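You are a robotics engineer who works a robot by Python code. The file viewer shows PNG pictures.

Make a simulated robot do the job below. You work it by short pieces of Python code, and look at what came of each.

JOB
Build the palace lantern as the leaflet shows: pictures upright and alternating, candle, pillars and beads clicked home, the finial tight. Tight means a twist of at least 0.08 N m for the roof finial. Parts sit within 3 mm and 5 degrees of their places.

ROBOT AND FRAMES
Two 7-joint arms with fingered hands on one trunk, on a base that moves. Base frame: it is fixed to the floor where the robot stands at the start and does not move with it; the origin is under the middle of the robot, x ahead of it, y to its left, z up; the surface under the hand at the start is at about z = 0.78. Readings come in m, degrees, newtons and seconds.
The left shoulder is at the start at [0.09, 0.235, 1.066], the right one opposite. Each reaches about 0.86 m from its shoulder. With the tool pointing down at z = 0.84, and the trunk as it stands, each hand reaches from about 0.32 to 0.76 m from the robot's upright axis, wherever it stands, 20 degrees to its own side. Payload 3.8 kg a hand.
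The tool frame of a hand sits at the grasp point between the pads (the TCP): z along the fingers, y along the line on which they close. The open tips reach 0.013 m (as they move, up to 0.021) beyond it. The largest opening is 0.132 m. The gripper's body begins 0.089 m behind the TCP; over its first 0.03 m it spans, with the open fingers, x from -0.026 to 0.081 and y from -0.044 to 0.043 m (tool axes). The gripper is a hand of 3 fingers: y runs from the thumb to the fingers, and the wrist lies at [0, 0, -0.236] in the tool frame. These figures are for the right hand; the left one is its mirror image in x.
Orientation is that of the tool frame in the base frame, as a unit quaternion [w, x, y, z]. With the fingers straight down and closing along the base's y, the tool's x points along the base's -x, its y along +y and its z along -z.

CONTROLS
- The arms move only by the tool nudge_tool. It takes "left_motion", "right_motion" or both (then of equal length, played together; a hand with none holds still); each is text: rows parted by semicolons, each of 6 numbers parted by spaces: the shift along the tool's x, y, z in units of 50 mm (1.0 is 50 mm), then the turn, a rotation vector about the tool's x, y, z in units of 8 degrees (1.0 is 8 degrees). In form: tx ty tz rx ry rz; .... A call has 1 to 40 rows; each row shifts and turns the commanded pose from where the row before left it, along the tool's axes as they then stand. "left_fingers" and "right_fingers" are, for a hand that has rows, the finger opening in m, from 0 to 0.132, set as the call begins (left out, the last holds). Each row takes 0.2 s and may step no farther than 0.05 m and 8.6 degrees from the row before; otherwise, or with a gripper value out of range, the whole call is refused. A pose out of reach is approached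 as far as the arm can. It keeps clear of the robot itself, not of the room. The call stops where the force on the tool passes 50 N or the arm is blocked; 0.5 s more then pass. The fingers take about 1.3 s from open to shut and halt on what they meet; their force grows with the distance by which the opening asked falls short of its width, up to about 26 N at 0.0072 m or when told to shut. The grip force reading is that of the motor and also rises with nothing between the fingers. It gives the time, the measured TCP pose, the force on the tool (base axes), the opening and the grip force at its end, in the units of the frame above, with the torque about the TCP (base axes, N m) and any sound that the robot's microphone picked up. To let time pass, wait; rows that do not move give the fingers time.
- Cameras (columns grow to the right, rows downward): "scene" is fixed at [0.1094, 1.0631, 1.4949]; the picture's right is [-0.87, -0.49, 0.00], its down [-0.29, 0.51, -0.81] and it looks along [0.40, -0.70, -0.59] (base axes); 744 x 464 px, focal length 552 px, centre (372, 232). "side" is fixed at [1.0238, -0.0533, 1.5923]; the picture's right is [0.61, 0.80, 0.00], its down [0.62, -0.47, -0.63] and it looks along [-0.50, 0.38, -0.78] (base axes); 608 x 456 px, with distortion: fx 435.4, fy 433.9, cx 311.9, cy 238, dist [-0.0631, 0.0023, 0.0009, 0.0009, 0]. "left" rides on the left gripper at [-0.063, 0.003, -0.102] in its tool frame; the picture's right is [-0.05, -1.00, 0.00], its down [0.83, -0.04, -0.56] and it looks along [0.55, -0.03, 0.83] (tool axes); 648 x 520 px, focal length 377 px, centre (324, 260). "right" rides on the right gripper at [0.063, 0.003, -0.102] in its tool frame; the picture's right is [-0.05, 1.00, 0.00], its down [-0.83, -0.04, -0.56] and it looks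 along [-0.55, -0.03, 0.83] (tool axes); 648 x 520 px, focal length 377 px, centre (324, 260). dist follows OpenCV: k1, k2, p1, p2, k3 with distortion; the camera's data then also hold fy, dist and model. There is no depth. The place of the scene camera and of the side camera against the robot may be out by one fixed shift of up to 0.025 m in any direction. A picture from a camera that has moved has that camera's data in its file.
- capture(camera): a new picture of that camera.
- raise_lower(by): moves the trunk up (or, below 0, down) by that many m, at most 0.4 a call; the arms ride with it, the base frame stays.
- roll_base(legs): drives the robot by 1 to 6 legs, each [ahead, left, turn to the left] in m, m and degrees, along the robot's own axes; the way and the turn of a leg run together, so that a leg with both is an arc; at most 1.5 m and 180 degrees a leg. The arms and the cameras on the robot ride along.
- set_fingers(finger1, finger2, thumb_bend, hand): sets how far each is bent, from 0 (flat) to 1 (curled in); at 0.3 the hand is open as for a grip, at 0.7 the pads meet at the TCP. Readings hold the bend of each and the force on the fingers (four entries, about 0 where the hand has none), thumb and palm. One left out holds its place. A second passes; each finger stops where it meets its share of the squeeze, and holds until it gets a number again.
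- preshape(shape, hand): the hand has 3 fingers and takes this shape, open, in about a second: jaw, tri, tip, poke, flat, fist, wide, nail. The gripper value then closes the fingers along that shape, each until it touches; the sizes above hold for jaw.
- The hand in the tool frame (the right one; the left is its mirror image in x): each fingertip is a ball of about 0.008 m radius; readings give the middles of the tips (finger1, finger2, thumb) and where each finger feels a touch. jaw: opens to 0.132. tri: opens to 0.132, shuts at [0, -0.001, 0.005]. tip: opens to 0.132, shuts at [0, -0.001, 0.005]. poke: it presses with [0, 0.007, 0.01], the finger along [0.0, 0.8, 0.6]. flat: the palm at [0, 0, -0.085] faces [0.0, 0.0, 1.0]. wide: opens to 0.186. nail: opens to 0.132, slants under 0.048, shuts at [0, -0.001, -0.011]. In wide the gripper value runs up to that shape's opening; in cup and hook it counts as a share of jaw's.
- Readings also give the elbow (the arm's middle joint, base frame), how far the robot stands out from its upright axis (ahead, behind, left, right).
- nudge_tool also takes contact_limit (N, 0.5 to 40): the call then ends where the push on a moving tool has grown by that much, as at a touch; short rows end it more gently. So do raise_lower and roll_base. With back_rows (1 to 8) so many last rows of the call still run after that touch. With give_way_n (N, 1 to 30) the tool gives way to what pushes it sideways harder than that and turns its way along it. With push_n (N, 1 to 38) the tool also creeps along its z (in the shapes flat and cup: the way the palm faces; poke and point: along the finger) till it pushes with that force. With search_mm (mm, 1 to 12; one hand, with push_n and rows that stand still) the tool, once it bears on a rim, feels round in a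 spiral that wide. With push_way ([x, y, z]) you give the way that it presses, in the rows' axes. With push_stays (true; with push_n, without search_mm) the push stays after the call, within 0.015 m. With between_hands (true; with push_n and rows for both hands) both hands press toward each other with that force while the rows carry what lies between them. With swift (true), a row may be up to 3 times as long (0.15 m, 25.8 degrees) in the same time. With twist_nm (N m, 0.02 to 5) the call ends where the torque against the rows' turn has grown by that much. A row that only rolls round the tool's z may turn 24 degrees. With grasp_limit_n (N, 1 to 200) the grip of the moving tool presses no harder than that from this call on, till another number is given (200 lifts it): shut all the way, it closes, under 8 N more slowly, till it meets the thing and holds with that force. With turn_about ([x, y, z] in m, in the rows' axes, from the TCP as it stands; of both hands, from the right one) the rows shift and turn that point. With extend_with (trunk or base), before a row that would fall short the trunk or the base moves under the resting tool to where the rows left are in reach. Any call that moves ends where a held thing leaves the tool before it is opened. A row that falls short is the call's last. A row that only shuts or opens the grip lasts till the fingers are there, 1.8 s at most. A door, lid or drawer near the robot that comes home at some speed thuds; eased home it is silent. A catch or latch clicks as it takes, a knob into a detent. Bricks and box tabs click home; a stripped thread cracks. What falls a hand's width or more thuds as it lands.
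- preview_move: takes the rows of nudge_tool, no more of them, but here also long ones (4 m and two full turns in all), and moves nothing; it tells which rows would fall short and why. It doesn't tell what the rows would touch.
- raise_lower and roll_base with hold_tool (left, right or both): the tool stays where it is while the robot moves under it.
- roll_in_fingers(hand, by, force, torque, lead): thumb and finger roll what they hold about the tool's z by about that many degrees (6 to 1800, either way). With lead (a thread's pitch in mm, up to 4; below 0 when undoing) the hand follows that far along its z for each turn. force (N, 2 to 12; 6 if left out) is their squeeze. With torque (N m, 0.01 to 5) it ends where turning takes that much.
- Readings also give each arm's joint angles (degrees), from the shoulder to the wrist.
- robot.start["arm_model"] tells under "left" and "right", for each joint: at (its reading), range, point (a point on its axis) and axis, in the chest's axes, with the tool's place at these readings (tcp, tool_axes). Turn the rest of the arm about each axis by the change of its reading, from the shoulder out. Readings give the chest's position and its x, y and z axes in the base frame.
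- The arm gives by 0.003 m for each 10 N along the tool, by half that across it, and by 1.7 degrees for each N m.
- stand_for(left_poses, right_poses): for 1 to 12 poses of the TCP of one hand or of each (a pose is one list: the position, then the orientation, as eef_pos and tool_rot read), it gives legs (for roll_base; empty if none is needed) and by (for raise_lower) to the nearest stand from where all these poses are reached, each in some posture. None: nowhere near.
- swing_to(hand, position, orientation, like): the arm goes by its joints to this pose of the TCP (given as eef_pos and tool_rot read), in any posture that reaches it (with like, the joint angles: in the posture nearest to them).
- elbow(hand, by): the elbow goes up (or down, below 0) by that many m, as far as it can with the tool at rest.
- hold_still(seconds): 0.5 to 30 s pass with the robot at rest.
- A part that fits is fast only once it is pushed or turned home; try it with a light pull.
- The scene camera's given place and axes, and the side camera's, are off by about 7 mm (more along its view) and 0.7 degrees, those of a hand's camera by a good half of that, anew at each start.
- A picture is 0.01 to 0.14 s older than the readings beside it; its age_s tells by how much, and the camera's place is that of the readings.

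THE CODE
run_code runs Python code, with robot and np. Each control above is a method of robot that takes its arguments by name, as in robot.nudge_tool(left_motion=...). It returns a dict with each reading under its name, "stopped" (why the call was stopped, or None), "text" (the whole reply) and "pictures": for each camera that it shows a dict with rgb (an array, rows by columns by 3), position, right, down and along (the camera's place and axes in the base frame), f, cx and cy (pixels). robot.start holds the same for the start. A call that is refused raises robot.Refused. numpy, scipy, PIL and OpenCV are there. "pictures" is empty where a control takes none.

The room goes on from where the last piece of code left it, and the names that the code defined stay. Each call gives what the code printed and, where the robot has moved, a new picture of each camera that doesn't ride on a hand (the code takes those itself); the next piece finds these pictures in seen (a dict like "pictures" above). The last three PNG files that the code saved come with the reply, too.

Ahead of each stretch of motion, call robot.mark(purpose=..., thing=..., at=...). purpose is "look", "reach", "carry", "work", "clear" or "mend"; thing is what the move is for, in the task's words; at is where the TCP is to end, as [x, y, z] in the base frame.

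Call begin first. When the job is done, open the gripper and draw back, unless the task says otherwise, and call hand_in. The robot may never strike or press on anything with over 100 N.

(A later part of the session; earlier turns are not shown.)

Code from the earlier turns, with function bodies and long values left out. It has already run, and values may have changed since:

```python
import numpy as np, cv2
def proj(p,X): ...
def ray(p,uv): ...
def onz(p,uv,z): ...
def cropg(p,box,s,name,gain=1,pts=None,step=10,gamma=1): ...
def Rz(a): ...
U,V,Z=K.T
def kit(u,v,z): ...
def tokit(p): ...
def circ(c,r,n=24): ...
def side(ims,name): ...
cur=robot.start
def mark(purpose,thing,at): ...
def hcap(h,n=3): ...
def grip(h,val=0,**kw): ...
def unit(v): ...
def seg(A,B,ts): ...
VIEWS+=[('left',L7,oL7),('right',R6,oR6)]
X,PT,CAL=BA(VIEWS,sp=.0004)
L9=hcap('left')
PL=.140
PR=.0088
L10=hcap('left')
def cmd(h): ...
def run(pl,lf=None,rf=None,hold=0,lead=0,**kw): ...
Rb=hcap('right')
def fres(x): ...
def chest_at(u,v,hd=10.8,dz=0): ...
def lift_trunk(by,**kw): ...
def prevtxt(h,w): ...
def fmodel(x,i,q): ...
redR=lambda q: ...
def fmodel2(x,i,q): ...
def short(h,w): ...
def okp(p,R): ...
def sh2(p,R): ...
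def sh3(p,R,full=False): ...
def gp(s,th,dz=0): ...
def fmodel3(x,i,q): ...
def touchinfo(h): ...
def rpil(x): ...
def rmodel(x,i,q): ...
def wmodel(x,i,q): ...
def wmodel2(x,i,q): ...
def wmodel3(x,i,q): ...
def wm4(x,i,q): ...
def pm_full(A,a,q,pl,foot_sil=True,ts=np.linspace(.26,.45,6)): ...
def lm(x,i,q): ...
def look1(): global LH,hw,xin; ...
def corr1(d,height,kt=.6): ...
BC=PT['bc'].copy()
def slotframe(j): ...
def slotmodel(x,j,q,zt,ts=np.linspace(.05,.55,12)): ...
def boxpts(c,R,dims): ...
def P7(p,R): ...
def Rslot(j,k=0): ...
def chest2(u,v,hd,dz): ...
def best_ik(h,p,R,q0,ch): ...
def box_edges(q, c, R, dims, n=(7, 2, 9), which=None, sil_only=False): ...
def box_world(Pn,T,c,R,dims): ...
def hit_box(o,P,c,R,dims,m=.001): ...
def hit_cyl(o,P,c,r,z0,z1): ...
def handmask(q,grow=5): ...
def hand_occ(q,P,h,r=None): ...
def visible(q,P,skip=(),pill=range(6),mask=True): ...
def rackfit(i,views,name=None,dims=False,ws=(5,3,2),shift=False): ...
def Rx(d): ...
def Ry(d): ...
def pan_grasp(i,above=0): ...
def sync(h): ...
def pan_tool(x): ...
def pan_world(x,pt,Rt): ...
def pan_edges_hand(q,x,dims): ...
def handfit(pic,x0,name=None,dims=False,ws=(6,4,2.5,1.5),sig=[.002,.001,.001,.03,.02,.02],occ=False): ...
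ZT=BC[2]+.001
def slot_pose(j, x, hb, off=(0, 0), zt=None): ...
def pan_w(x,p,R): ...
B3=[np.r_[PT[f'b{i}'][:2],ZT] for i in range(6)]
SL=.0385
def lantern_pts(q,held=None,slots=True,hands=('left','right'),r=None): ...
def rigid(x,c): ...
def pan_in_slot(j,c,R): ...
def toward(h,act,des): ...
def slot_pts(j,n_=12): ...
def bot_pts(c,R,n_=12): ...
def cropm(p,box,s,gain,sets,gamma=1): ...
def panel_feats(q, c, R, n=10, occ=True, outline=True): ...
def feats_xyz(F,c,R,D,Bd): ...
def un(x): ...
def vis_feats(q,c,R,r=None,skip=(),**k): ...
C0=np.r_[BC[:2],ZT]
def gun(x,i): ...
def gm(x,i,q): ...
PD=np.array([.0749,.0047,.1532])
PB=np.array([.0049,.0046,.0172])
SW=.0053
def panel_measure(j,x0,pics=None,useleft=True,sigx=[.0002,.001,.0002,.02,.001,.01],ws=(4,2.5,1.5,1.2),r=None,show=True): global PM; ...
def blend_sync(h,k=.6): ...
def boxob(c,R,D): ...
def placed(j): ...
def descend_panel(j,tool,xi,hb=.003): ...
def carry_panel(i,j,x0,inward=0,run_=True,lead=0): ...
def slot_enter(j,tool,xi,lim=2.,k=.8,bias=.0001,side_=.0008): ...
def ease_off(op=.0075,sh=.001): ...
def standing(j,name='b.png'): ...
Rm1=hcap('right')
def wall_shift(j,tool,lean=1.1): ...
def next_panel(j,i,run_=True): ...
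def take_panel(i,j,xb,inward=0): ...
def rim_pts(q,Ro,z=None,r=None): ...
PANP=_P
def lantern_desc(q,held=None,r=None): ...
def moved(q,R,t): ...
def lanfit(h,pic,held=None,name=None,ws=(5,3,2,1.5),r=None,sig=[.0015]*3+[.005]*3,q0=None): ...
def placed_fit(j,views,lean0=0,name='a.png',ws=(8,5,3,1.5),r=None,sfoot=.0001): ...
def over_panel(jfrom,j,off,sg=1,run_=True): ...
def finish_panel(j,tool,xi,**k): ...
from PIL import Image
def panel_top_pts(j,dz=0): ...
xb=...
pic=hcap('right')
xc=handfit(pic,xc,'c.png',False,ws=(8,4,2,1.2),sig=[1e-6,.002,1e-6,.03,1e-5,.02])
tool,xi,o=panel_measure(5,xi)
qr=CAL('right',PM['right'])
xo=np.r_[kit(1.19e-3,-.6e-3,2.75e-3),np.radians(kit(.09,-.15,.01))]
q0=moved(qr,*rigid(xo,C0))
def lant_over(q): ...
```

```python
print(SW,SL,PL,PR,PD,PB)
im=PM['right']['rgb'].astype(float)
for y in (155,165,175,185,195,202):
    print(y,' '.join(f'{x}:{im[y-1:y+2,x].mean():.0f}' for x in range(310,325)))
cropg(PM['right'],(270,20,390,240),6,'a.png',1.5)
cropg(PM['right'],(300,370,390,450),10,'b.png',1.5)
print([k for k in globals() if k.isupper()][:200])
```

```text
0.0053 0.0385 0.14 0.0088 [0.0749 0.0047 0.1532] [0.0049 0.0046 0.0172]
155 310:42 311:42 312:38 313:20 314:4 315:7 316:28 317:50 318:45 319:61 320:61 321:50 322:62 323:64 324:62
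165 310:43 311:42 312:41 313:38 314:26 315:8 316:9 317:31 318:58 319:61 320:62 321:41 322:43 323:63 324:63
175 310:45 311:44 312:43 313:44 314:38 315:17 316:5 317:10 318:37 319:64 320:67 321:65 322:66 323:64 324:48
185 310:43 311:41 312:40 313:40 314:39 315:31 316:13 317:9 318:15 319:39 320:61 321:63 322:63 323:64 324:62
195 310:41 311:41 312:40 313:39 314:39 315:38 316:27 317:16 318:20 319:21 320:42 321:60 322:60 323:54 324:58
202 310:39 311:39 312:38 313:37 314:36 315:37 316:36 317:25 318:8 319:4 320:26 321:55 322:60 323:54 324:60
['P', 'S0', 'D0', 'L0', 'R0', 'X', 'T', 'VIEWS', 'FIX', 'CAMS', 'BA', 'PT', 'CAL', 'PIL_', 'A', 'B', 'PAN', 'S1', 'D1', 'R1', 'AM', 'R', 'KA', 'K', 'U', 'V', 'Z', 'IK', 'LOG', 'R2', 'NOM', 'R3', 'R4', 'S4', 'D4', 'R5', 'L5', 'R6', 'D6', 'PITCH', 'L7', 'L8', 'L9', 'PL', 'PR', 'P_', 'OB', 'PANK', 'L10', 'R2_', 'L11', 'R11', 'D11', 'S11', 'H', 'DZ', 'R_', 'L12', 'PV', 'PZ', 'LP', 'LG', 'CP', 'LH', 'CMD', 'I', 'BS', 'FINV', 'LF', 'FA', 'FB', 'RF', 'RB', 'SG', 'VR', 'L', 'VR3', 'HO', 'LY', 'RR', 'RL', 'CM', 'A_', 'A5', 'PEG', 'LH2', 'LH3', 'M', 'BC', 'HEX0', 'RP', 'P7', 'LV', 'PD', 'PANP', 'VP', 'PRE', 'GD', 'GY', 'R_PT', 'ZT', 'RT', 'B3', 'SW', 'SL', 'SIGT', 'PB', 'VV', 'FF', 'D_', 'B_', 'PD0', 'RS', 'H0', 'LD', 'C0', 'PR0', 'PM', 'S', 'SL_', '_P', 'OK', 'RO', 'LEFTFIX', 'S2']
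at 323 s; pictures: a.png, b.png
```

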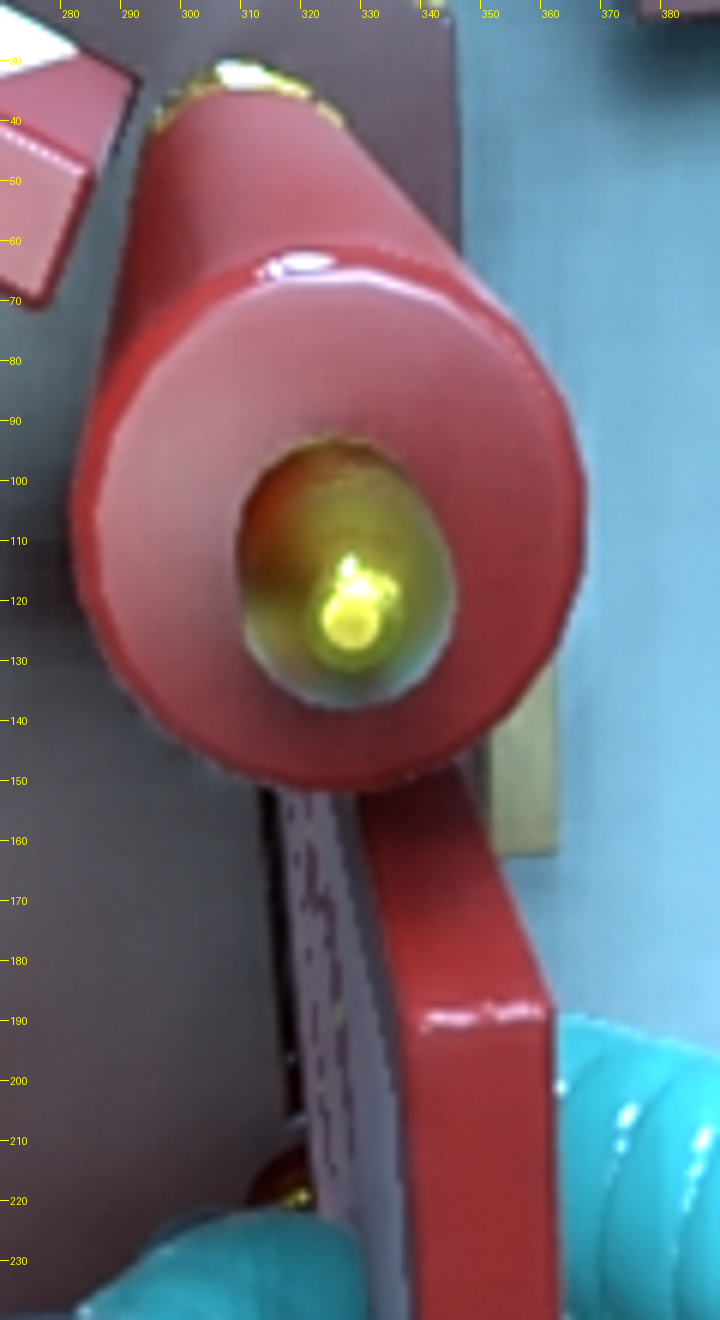

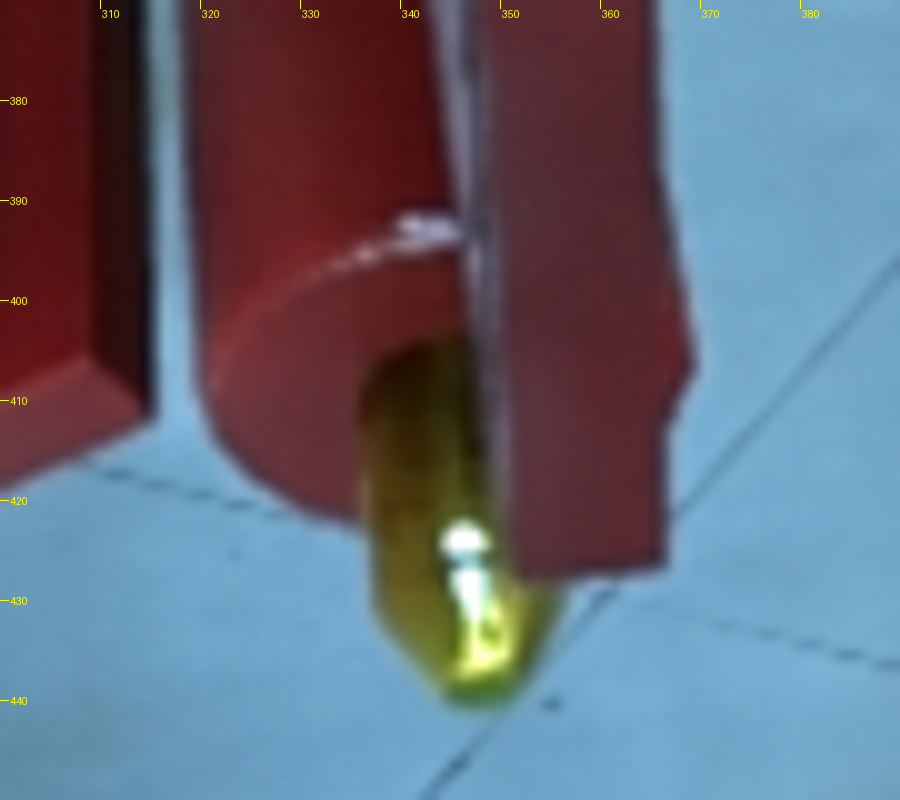

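```python
from scipy.optimize import least_squares
def line_dist(q,uv,A,d):   # signed distance between a pixel's ray and a line
    r_=ray(q,uv); r_=r_[1] if isinstance(r_,tuple) else r_; n=np.cross(r_,d); return (A-q['position'])@n/np.linalg.norm(n)
def circ_res(q,uv,c,r): return np.linalg.norm((onz(q,uv,c[2])-c)[:2])-r
c5,n5,t5=slotframe(5); c5=np.r_[c5[:2],ZT]
def res(x):
    q=moved(qr,*rigid(x,C0)); o=[]
    for uv in [(282,105),(367.7,104),(325,151.5),(295,139),(357,135)]: o.append(circ_res(q,uv,B3[5]+Z*(PL-.0008),.0088)*1e3/.1)
    for uv in [(319.9,408),(369.7,405)]: o.append(circ_res(q,uv,B3[4]+Z*(PL-.0008),.0088)*1e3/.15)
    for uv in [(293,45),(289.5,65),(329,44),(340,56.5)]: o.append((abs(line_dist(q,uv,B3[5],Z))-.0088)*1e3/.25)
    for uv in [(318.3,380),(314.5,290)]: o.append((abs(line_dist(q,uv,B3[4],Z))-.0088)*1e3/.25)
    for uv in [(313.0,155),(314.9,175),(316.9,202)]: o.append(((onz(q,uv,ZT)-c5)@n5+SW/2)*1e3/.15)
    o.append(((onz(q,(318.5,206.5),ZT)-c5)@t5+SL)*1e3/.4)
    o.append(np.linalg.norm(proj(q,np.r_[BC[:2],.908][None])[0]-(111,229.5))/3)
    return np.r_[o,(x-xo)/np.r_[[.0015]*3,[.004]*3]]
s=least_squares(res,xo,x_scale=.001); print((tokit(s.x[:3])*1e3).round(2),np.degrees(tokit(s.x[3:])).round(2)); print(res(s.x).round(1))
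q1=moved(qr,*rigid(s.x,C0))
xi2=handfit(PM['right'],xi,'b.png',False,ws=(3,2,1.2),sig=[1e-6,.001,1e-6,.01,1e-5,.02],occ=True)
print(pan_in_slot(5,*pan_world(xi2,*q1['tool'])))
for uv in [(316.0,155),(318.0,175),(320.0,202)]: print(((onz(q1,uv,ZT+.002)-c5)@n5+PD[1]/2)*1e3, (onz(q1,uv,ZT+.002)-c5)@t5*1e3)
```

```text
[0.4  0.54 2.48] [ 0.22 -0.07  0.11]
[ 0.5  0.2  0.4  0.3 -0.7 -0.2  0.4 -1.7 -1.   0.7  0.3 -0.  -2.3 -0.7 -0.1 -1.7  0.5  1.  -0.7  0.6 -0.2  0.5  0.5  0.4]
in hand mm [0.42 0.2  5.09] deg [ 4.   -0.21 -0.98] dims [ 74.9   4.7 153.2] sd [0.   0.27 0.  ] [0.34 0.   0.13] e 0.1 27
[ 1.28 -1.87  3.34  0.1  -0.33  0.08]
1.34981371072838 -4.097678453004341
1.5440984102788948 -16.446755349711744
1.3846302788847378 -34.335176536933126
at 323 s; pictures: b.png
```

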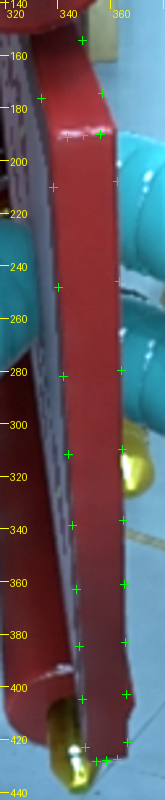

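```python
tool=(q1['tool'][0]-n5*.0003-Z*.0006,q1['tool'][1]); xi=xi2
print(pan_in_slot(5,*pan_world(xi,*tool)))
hh=slot_enter(5,tool,xi,side_=0,k=.9,bias=0)
Rp=hcap('right'); Lp=hcap('left')
cropg(Rp,(270,20,390,460),2.5,'a.png',1.5); cropg(Lp,(300,20,480,130),8,'b.png',1.5)
```

```text
[ 1.28 -1.57  2.74  0.1  -0.33  0.08]
t 325.7 stopped: stopped in row 9 (right hand): the force on the tool changed by as much as was asked; the commanded pose now l
  right kit [0.5437 0.2257 0.922 ] F [0.0, 0.5, -0.5] T [-0.01, 0.0, 0.0] open 0.0011 grip 25.9 q [116, 30, -96, 100, 101, -72, 151]
   lag right [0.2 0.5 0. ] [-0.23 -0.1  -0.05]
commanded foot height -16.2
at 326 s; pictures: scene, side, a.png, b.png
```

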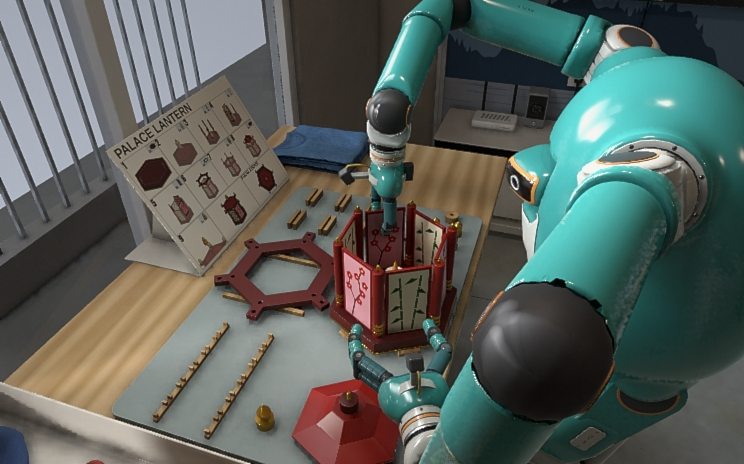

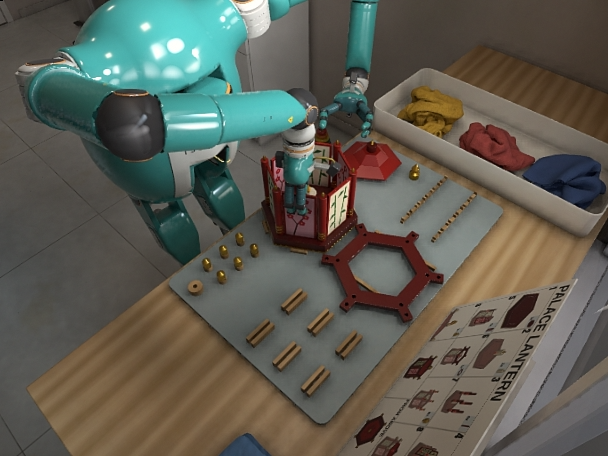

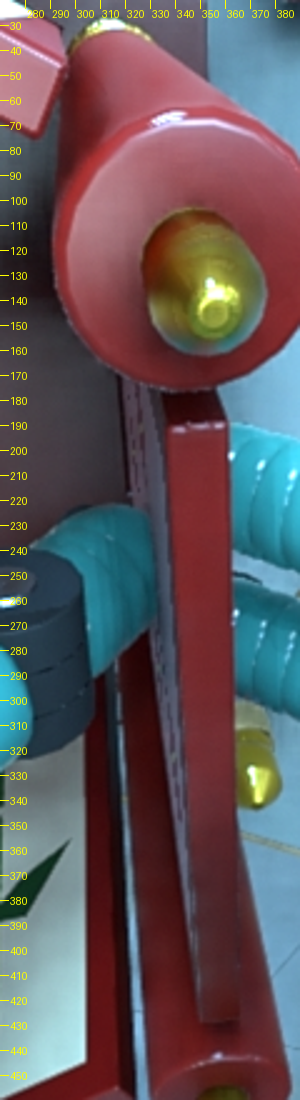

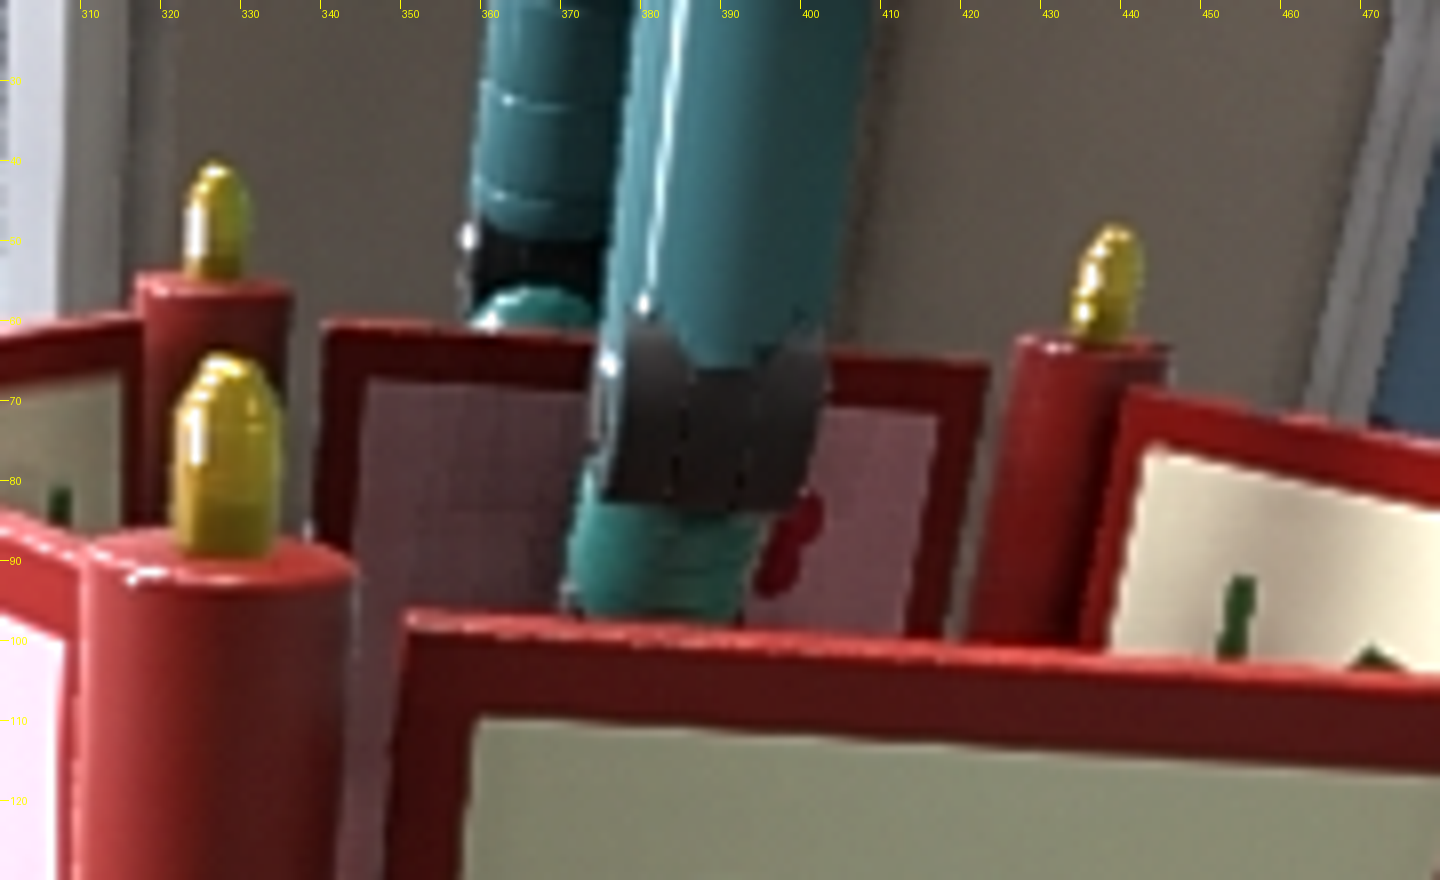

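```python
pc,Rc=cmd('right'); dv=unit(np.r_[Rc[:2,1],0])*.0005
mark('clear','plum panel',pc+dv)
r=run({'right':[(pc+dv*s,Rc) for s in (.5,1)]},rf=.0068,hold=3); touchinfo('right')
Rr=hcap('right'); placed(5); qr=lanfit('right',Rr); PANP[('s',5)]=placed_fit(5,[qr],0,'b.png',ws=(8,5,3,1.5)); cropg(Rr,(240,100,440,500),2.2,'a.png',1.4)
```

```text
t 327.3 stopped: 
  right kit [0.5438 0.2257 0.9221] F [0.03, 0.2, 0.22] T [-0.02, -0.02, -0.01] open 0.0054 grip 0.0 q [116, 30, -96, 100, 101, -72, 151]
   lag right [0.1 0.9 0.1] [-0.23 -0.1  -0.05]
right open 0.0054 forces [0.3, 0.1, 0.1, 0.0, 0.3, 0.0] 
 tips [[11.8, 10.5, 4.7], [-11.8, 10.0, 5.7], [0.0, -11.1, 4.4]] 
 touch []
right lantern seen off by [0.83 1.41 3.08] [ 0.8  -0.21  0.13] sd [0.13 0.25 0.15] [0.09 0.06 0.07] e 0.36 55
slot 5: lean outward -0.54 deg (sd 0.08), along 0.4, depth 15.4, top off by -0.01, middle 0.71 mm 0.13 [49]
at 327 s; pictures: scene, side, b.png, a.png
```

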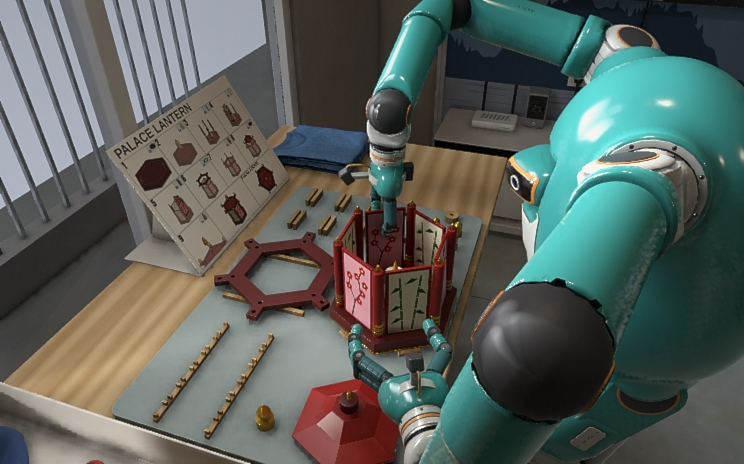

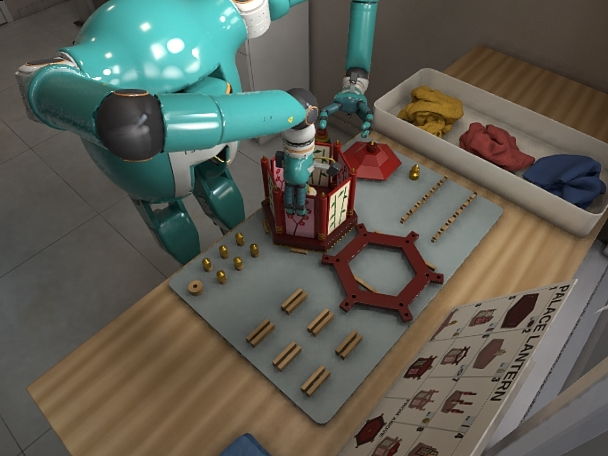

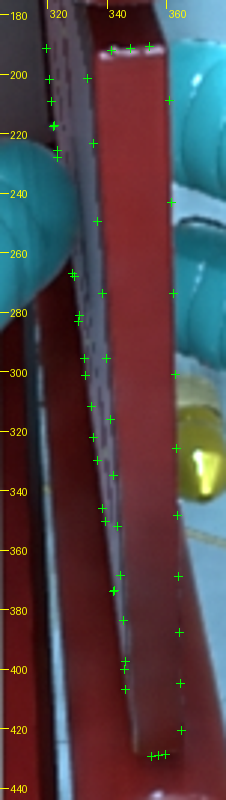

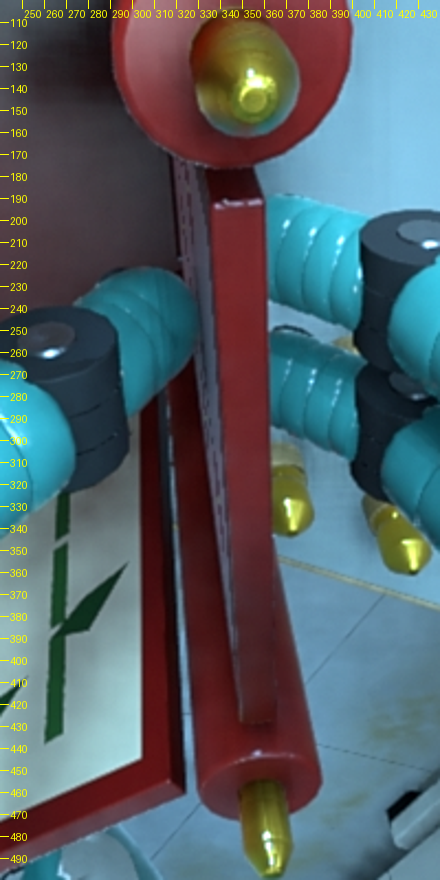

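```python
RC=np.mean([PT[f'r{i}'] for i in range(6)],0); print(tokit(RC))
for i in range(6): print(i,tokit(PT[f'r{i}']-RC).round(4),tokit(PT[f'e{i}']-RC).round(4))
cands={}
def scan(name,o,d=0):
    if isinstance(o,dict) and 'rgb' in o and 'position' in o:
        try:
            w=RC-o['position']
            if w@o['along']>0:
                uv=proj(o,np.array([PT[f'e{i}'] for i in range(6)])); H,W=o['rgb'].shape[:2]
                n=((uv[:,0]>0)&(uv[:,0]<W)&(uv[:,1]>0)&(uv[:,1]<H)).sum()
                if n>=2 and np.linalg.norm(w)<.55 and id(o['rgb']) not in cands: cands[id(o['rgb'])]=(name,o,n,np.linalg.norm(w))
        except Exception as e: pass
    elif d<2 and isinstance(o,dict):
        for k,v in list(o.items()): scan(f'{name}[{k!r}]',v,d+1)
    elif d<2 and isinstance(o,(list,tuple)):
        for k,v in enumerate(o): scan(f'{name}[{k}]',v,d+1)
for k,v in list(globals().items()):
    if k not in('cands','LOG','__builtins__'): scan(k,v)
for n_,o,n,d in cands.values(): print(n_,n,round(d,3),tokit(o['position']).round(3),'f' ,o.get('f'))
```

```text
[0.7357 0.2838 0.8134]
0 [0.0866 0.0497 0.    ] [0.1084 0.0622 0.    ]
1 [0.0003 0.0999 0.    ] [0.0003 0.1249 0.    ]
2 [-0.0864  0.0502  0.    ] [-0.108   0.0627  0.    ]
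3 [-0.0866 -0.0497  0.    ] [-0.1084 -0.0622  0.    ]
4 [-0.0003 -0.0999  0.    ] [-0.0003 -0.1249  0.    ]
5 [ 0.0864 -0.0502  0.    ] [ 0.108  -0.0627  0.    ]
VIEWS[6][1] 2 0.478 [0.409 0.01  1.027] f 377.0
VIEWS[7][1] 6 0.333 [0.49  0.358 1.026] f 377.0
VIEWS[9][1] 2 0.239 [0.82  0.458 0.953] f 377.0
VIEWS[10][1] 6 0.341 [0.442 0.302 0.985] f 377.0
q 5 0.428 [0.583 0.37  1.204] f 377.0
L8 2 0.204 [0.827 0.428 0.926] f 377.0
L9 2 0.197 [0.826 0.433 0.906] f 377.0
qb 6 0.41 [0.646 0.029 1.122] f 377.0
L10 6 0.308 [0.621 0.399 1.076] f 377.0
LH 6 0.398 [0.441 0.484 0.99 ] f 377.0
Rb 6 0.407 [0.642 0.032 1.119] f 377.0
ql 6 0.487 [0.4   0.585 0.998] f 377.0
LH2 6 0.389 [0.442 0.484 0.973] f 377.0
LH3 6 0.389 [0.443 0.483 0.975] f 377.0
Lv0 6 0.483 [0.403 0.581 0.997] f 377.0
Lv1 6 0.485 [0.399 0.581 0.997] f 377.0
Lv2 6 0.485 [0.399 0.581 0.997] f 377.0
Ld1 6 0.487 [0.397 0.582 0.998] f 377.0
Le1 6 0.487 [0.397 0.581 0.998] f 377.0
Rf1 3 0.292 [0.582 0.36  1.05 ] f 377.0
Lf1 6 0.487 [0.397 0.582 0.998] f 377.0
PM['left'] 6 0.487 [0.397 0.582 0.998] f 377.0
Lg 6 0.487 [0.397 0.582 0.998] f 377.0
Lr 6 0.487 [0.397 0.582 0.998] f 377.0
Lg4 6 0.487 [0.397 0.582 0.998] f 377.0
Lg5 6 0.487 [0.397 0.582 0.998] f 377.0
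Rm0 3 0.296 [0.58  0.365 1.052] f 377.0
Lm0 6 0.487 [0.397 0.582 0.998] f 377.0
Rm1 3 0.292 [0.588 0.363 1.052] f 377.0
Lm1 6 0.487 [0.397 0.582 0.998] f 377.0
pics['right'] 3 0.514 [0.41  0.365 1.202] f 377.0
pics['left'] 6 0.487 [0.398 0.582 0.998] f 377.0
Rm2 4 0.416 [0.4   0.347 1.051] f 377.0
Lm2 6 0.487 [0.397 0.582 0.998] f 377.0
Rm3 5 0.411 [0.405 0.34  1.051] f 377.0
Lm3 6 0.487 [0.397 0.582 0.998] f 377.0
Lp 6 0.487 [0.398 0.582 0.998] f 377.0
PMtop['left'] 6 0.487 [0.397 0.582 0.997] f 377.0
at 327 s; pictures: none, as the robot has not moved
```

```python
Image.fromarray(np.hstack([L10['rgb'],VIEWS[7][1]['rgb']])).resize((2200,882),Image.LANCZOS).save('a.png')
Image.fromarray(np.hstack([L9['rgb'],Rm1['rgb']])).resize((2200,882),Image.LANCZOS).save('b.png')
Image.fromarray(np.hstack([VIEWS[10][1]['rgb'],Rb['rgb']])).resize((2200,882),Image.LANCZOS).save('c.png')
```

```text
at 327 s; pictures: none, as the robot has not moved
```

```python
Image.fromarray(np.hstack([L10['rgb'],VIEWS[7][1]['rgb']])).resize((1944,780),Image.LANCZOS).save('a.png')
Image.fromarray(np.hstack([L9['rgb'],Rm1['rgb']])).resize((1944,780),Image.LANCZOS).save('b.png')
Image.fromarray(np.hstack([VIEWS[10][1]['rgb'],Rb['rgb']])).resize((1944,780),Image.LANCZOS).save('c.png')
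```

```text
at 327 s; pictures: a.png, b.png, c.png
```

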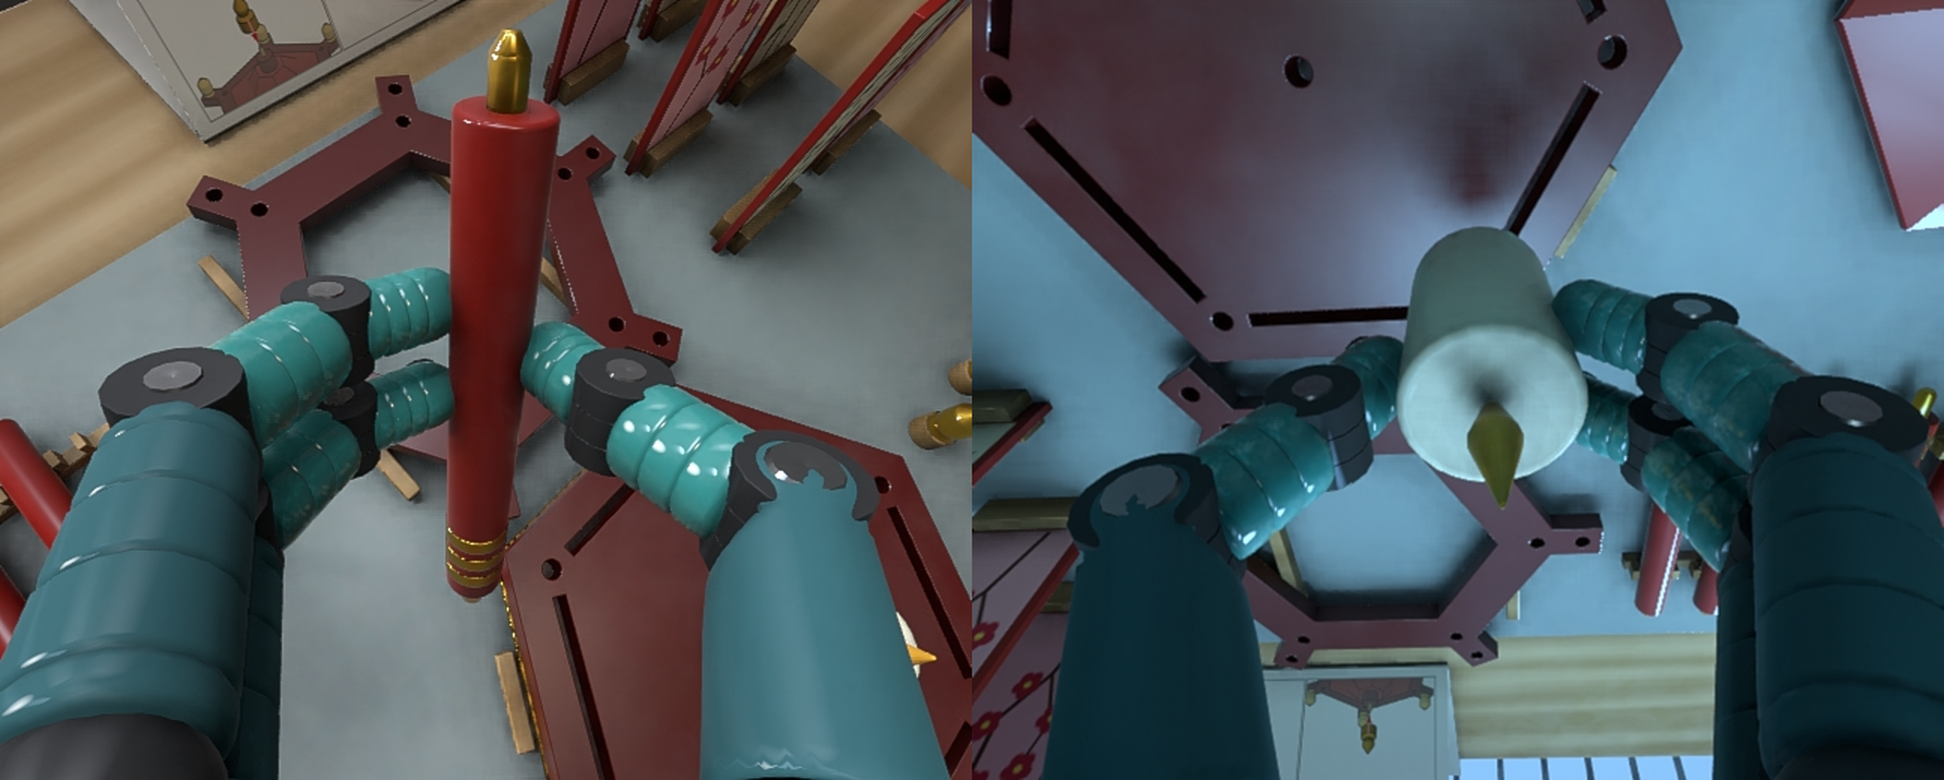

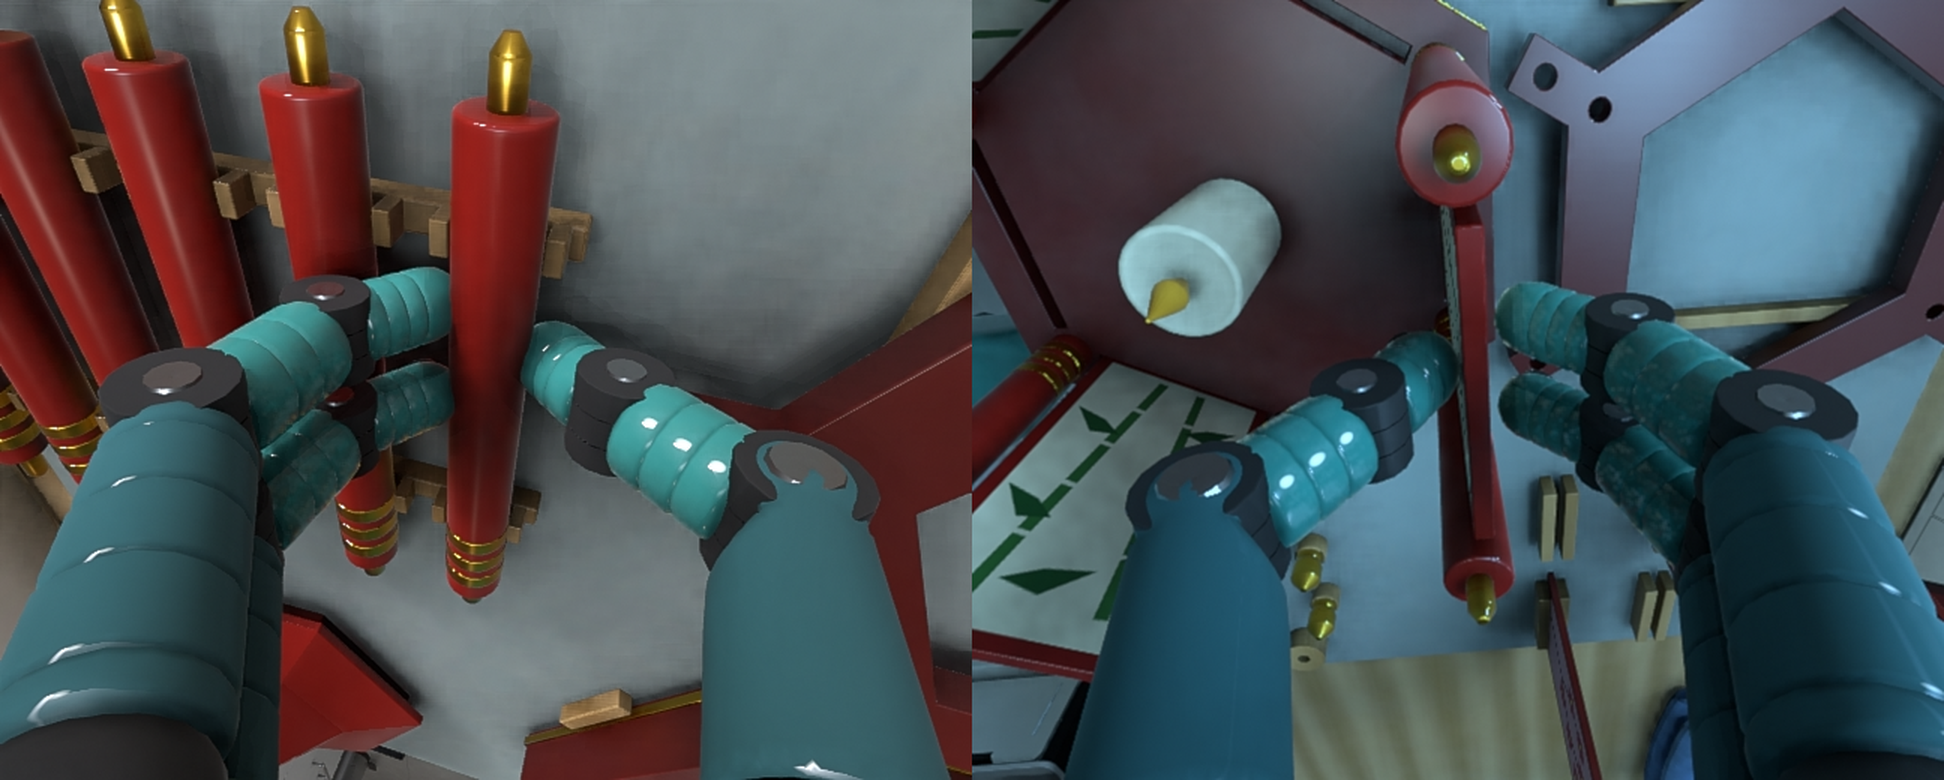

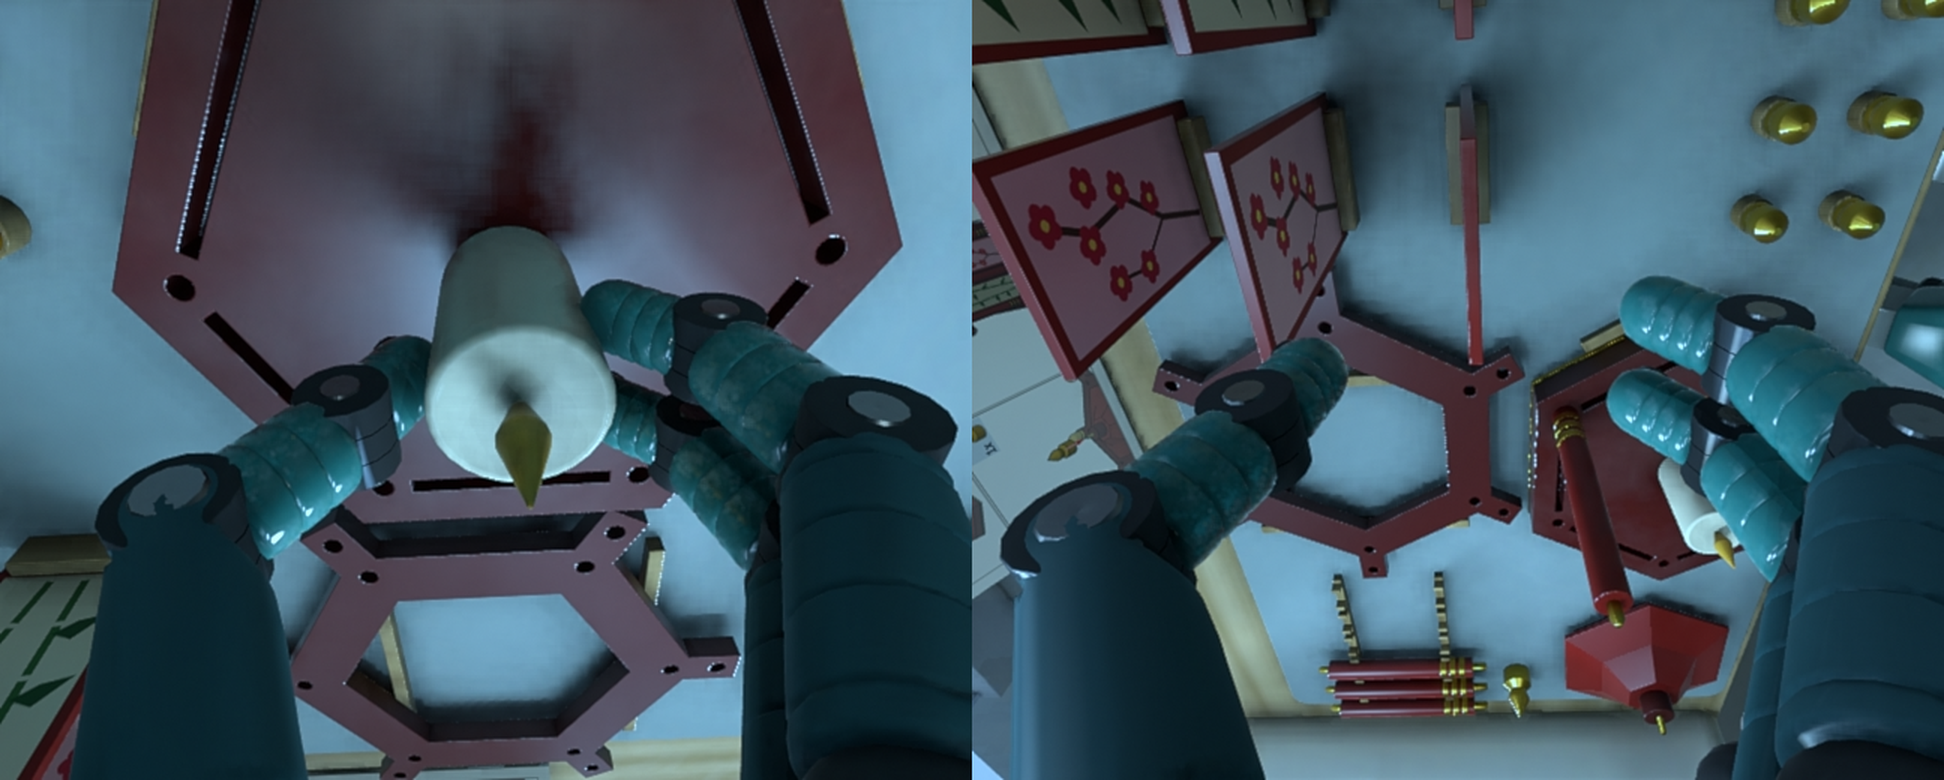

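```python
# ring frame: origin at centre of the top face, holes at 30+60i deg; dims = outer apothem, inner apothem, ear half width, ear end, thickness, pillar hole r, ear hole r
RD=np.array([.098,.0685,.0105,.135,.012,.0038,.0036])
def er(a): a=np.radians(a); return np.array([np.cos(a),np.sin(a),0])
def ring_faces(D):
    AO,AI,EW,ER,TH,r1,r2=D; F=[]   # side faces: (A,B,outward normal) on the top
    for i in range(6):
        n=er(60*i); t=er(60*i+90); e=er(60*i+30); s=er(60*i+120)
        L=(AO/np.cos(np.pi/6))/2-EW/np.cos(np.pi/6); r0=AO/np.cos(np.pi/6)-EW*np.tan(np.pi/6); Li=AI*np.tan(np.pi/6)
        F+=[(n*AO-t*L,n*AO+t*L,n,7),(n*AI-t*Li,n*AI+t*Li,-n,7),(e*r0-s*EW,e*ER-s*EW,-s,3),(e*r0+s*EW,e*ER+s*EW,s,3),(e*ER-s*EW,e*ER+s*EW,e,3)]
    return F
def in_ring(P,D,m=0):
    AO,AI,EW,ER,TH=D[:5]; N=np.array([er(60*i) for i in range(6)]); E=np.array([er(60*i+30) for i in range(6)]); S_=np.array([er(60*i+120) for i in range(6)])
    a=(P@N.T).max(-1); b=(a<AO+m)&(a>AI-m); e=P@E.T; b|=((e>.1)&(e<ER+m)&(np.abs(P@S_.T)<EW+m)).any(-1)
    return b&(P[...,2]<m)&(P[...,2]>-TH-m)
def ring_local(D,bottom=True):
    P=[];T=[];kind=[];Nn=[]
    for A,B,n,k in ring_faces(D):
        ts=(np.arange(k)+.5)/k*.8+.1
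        for dz,kk in ((0,0),(-D[4],1)):
            p,t=seg(A+Z*dz,B+Z*dz,ts); P.append(p);T.append(t);kind+=[kk]*k;Nn+=[n]*k
    for i in range(6):
        for R_,r_,kk in ((.1,D[5],2),(.125,D[6],3)):
            for a in range(0,360,45): P.append([er(60*i+30)*R_+er(a)*r_]); T.append([er(a+90)]); kind.append(kk); Nn.append(Z)
    return np.concatenate(P),np.concatenate(T),np.array(kind),np.array(Nn)
def hit_ring(o,P,c,R,D=None,m=-.0003):
    D=RD if D is None else D; ol=R.T@(o-c); Pl=(P-c)@R; d=Pl-ol; bad=np.zeros(len(P),bool)
    for z in np.linspace(m-1e-5,-D[4]-m+1e-5,7):
        t=(z-ol[2])/d[:,2]; bad|=in_ring(ol+d*t[:,None],D,m)&(t>0)&(t<1)
    return bad
def ring_vis(q,c,R,D=None,lant=True,mask=True,r=None):
    D=RD if D is None else D; Pl,Tl,kind,Nn=ring_local(D); P=c+Pl@R.T; w=q['position']-P; w/=np.linalg.norm(w,axis=1)[:,None]; f=(w*(Nn@R.T)).sum(1); up=w@R[:,2]
    ok=np.where(kind==1,np.where(up>0,f>.12,True),np.where(up>0,True,(f>.1)&(kind==0)))&~hit_ring(q['position'],P,c,R,D)
    if lant: ok&=visible(q,P,mask=mask)
    else:
        q.setdefault('hm',handmask(q)); uv=proj(q,P); H,W=q['rgb'].shape[:2]; ok&=(uv[:,0]>4)&(uv[:,0]<W-5)&(uv[:,1]>4)&(uv[:,1]<H-5)
        ok&=~q['hm'][np.clip(uv[:,1].astype(int),0,H-1),np.clip(uv[:,0].astype(int),0,W-1)]
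    return ok
def ring_w(c,R,ok,D=None): Pl,Tl,_,_=ring_local(RD if D is None else D); return c+Pl[ok]@R.T,Tl[ok]@R.T
RR0=np.c_[U,V,Z]@Rz(-.17)[:3,:3] if True else None
VW=[CAL('left',L10),CAL('right',Rm1),CAL('right',VIEWS[10][1]),CAL('right',Rb),CAL('right',VIEWS[7][1])]
ims=[]
OKS=[ring_vis(q,RC,RR0,lant=False) for q in VW]
for q,ok in zip(VW[:4],OKS):
    uv=proj(q,ring_w(RC,RR0,ok)[0]); lo=np.maximum(uv.min(0)-15,0).astype(int); hi=np.minimum(uv.max(0)+15,[648,520]).astype(int)
    ims.append(cropm(q,(*lo.tolist(),*hi.tolist()),2.8,1.6,[(uv,(0,255,0))]))
side(ims[:2],'a.png'); side(ims[2:],'b.png')
```

```text
at 327 s; pictures: a.png, b.png
```

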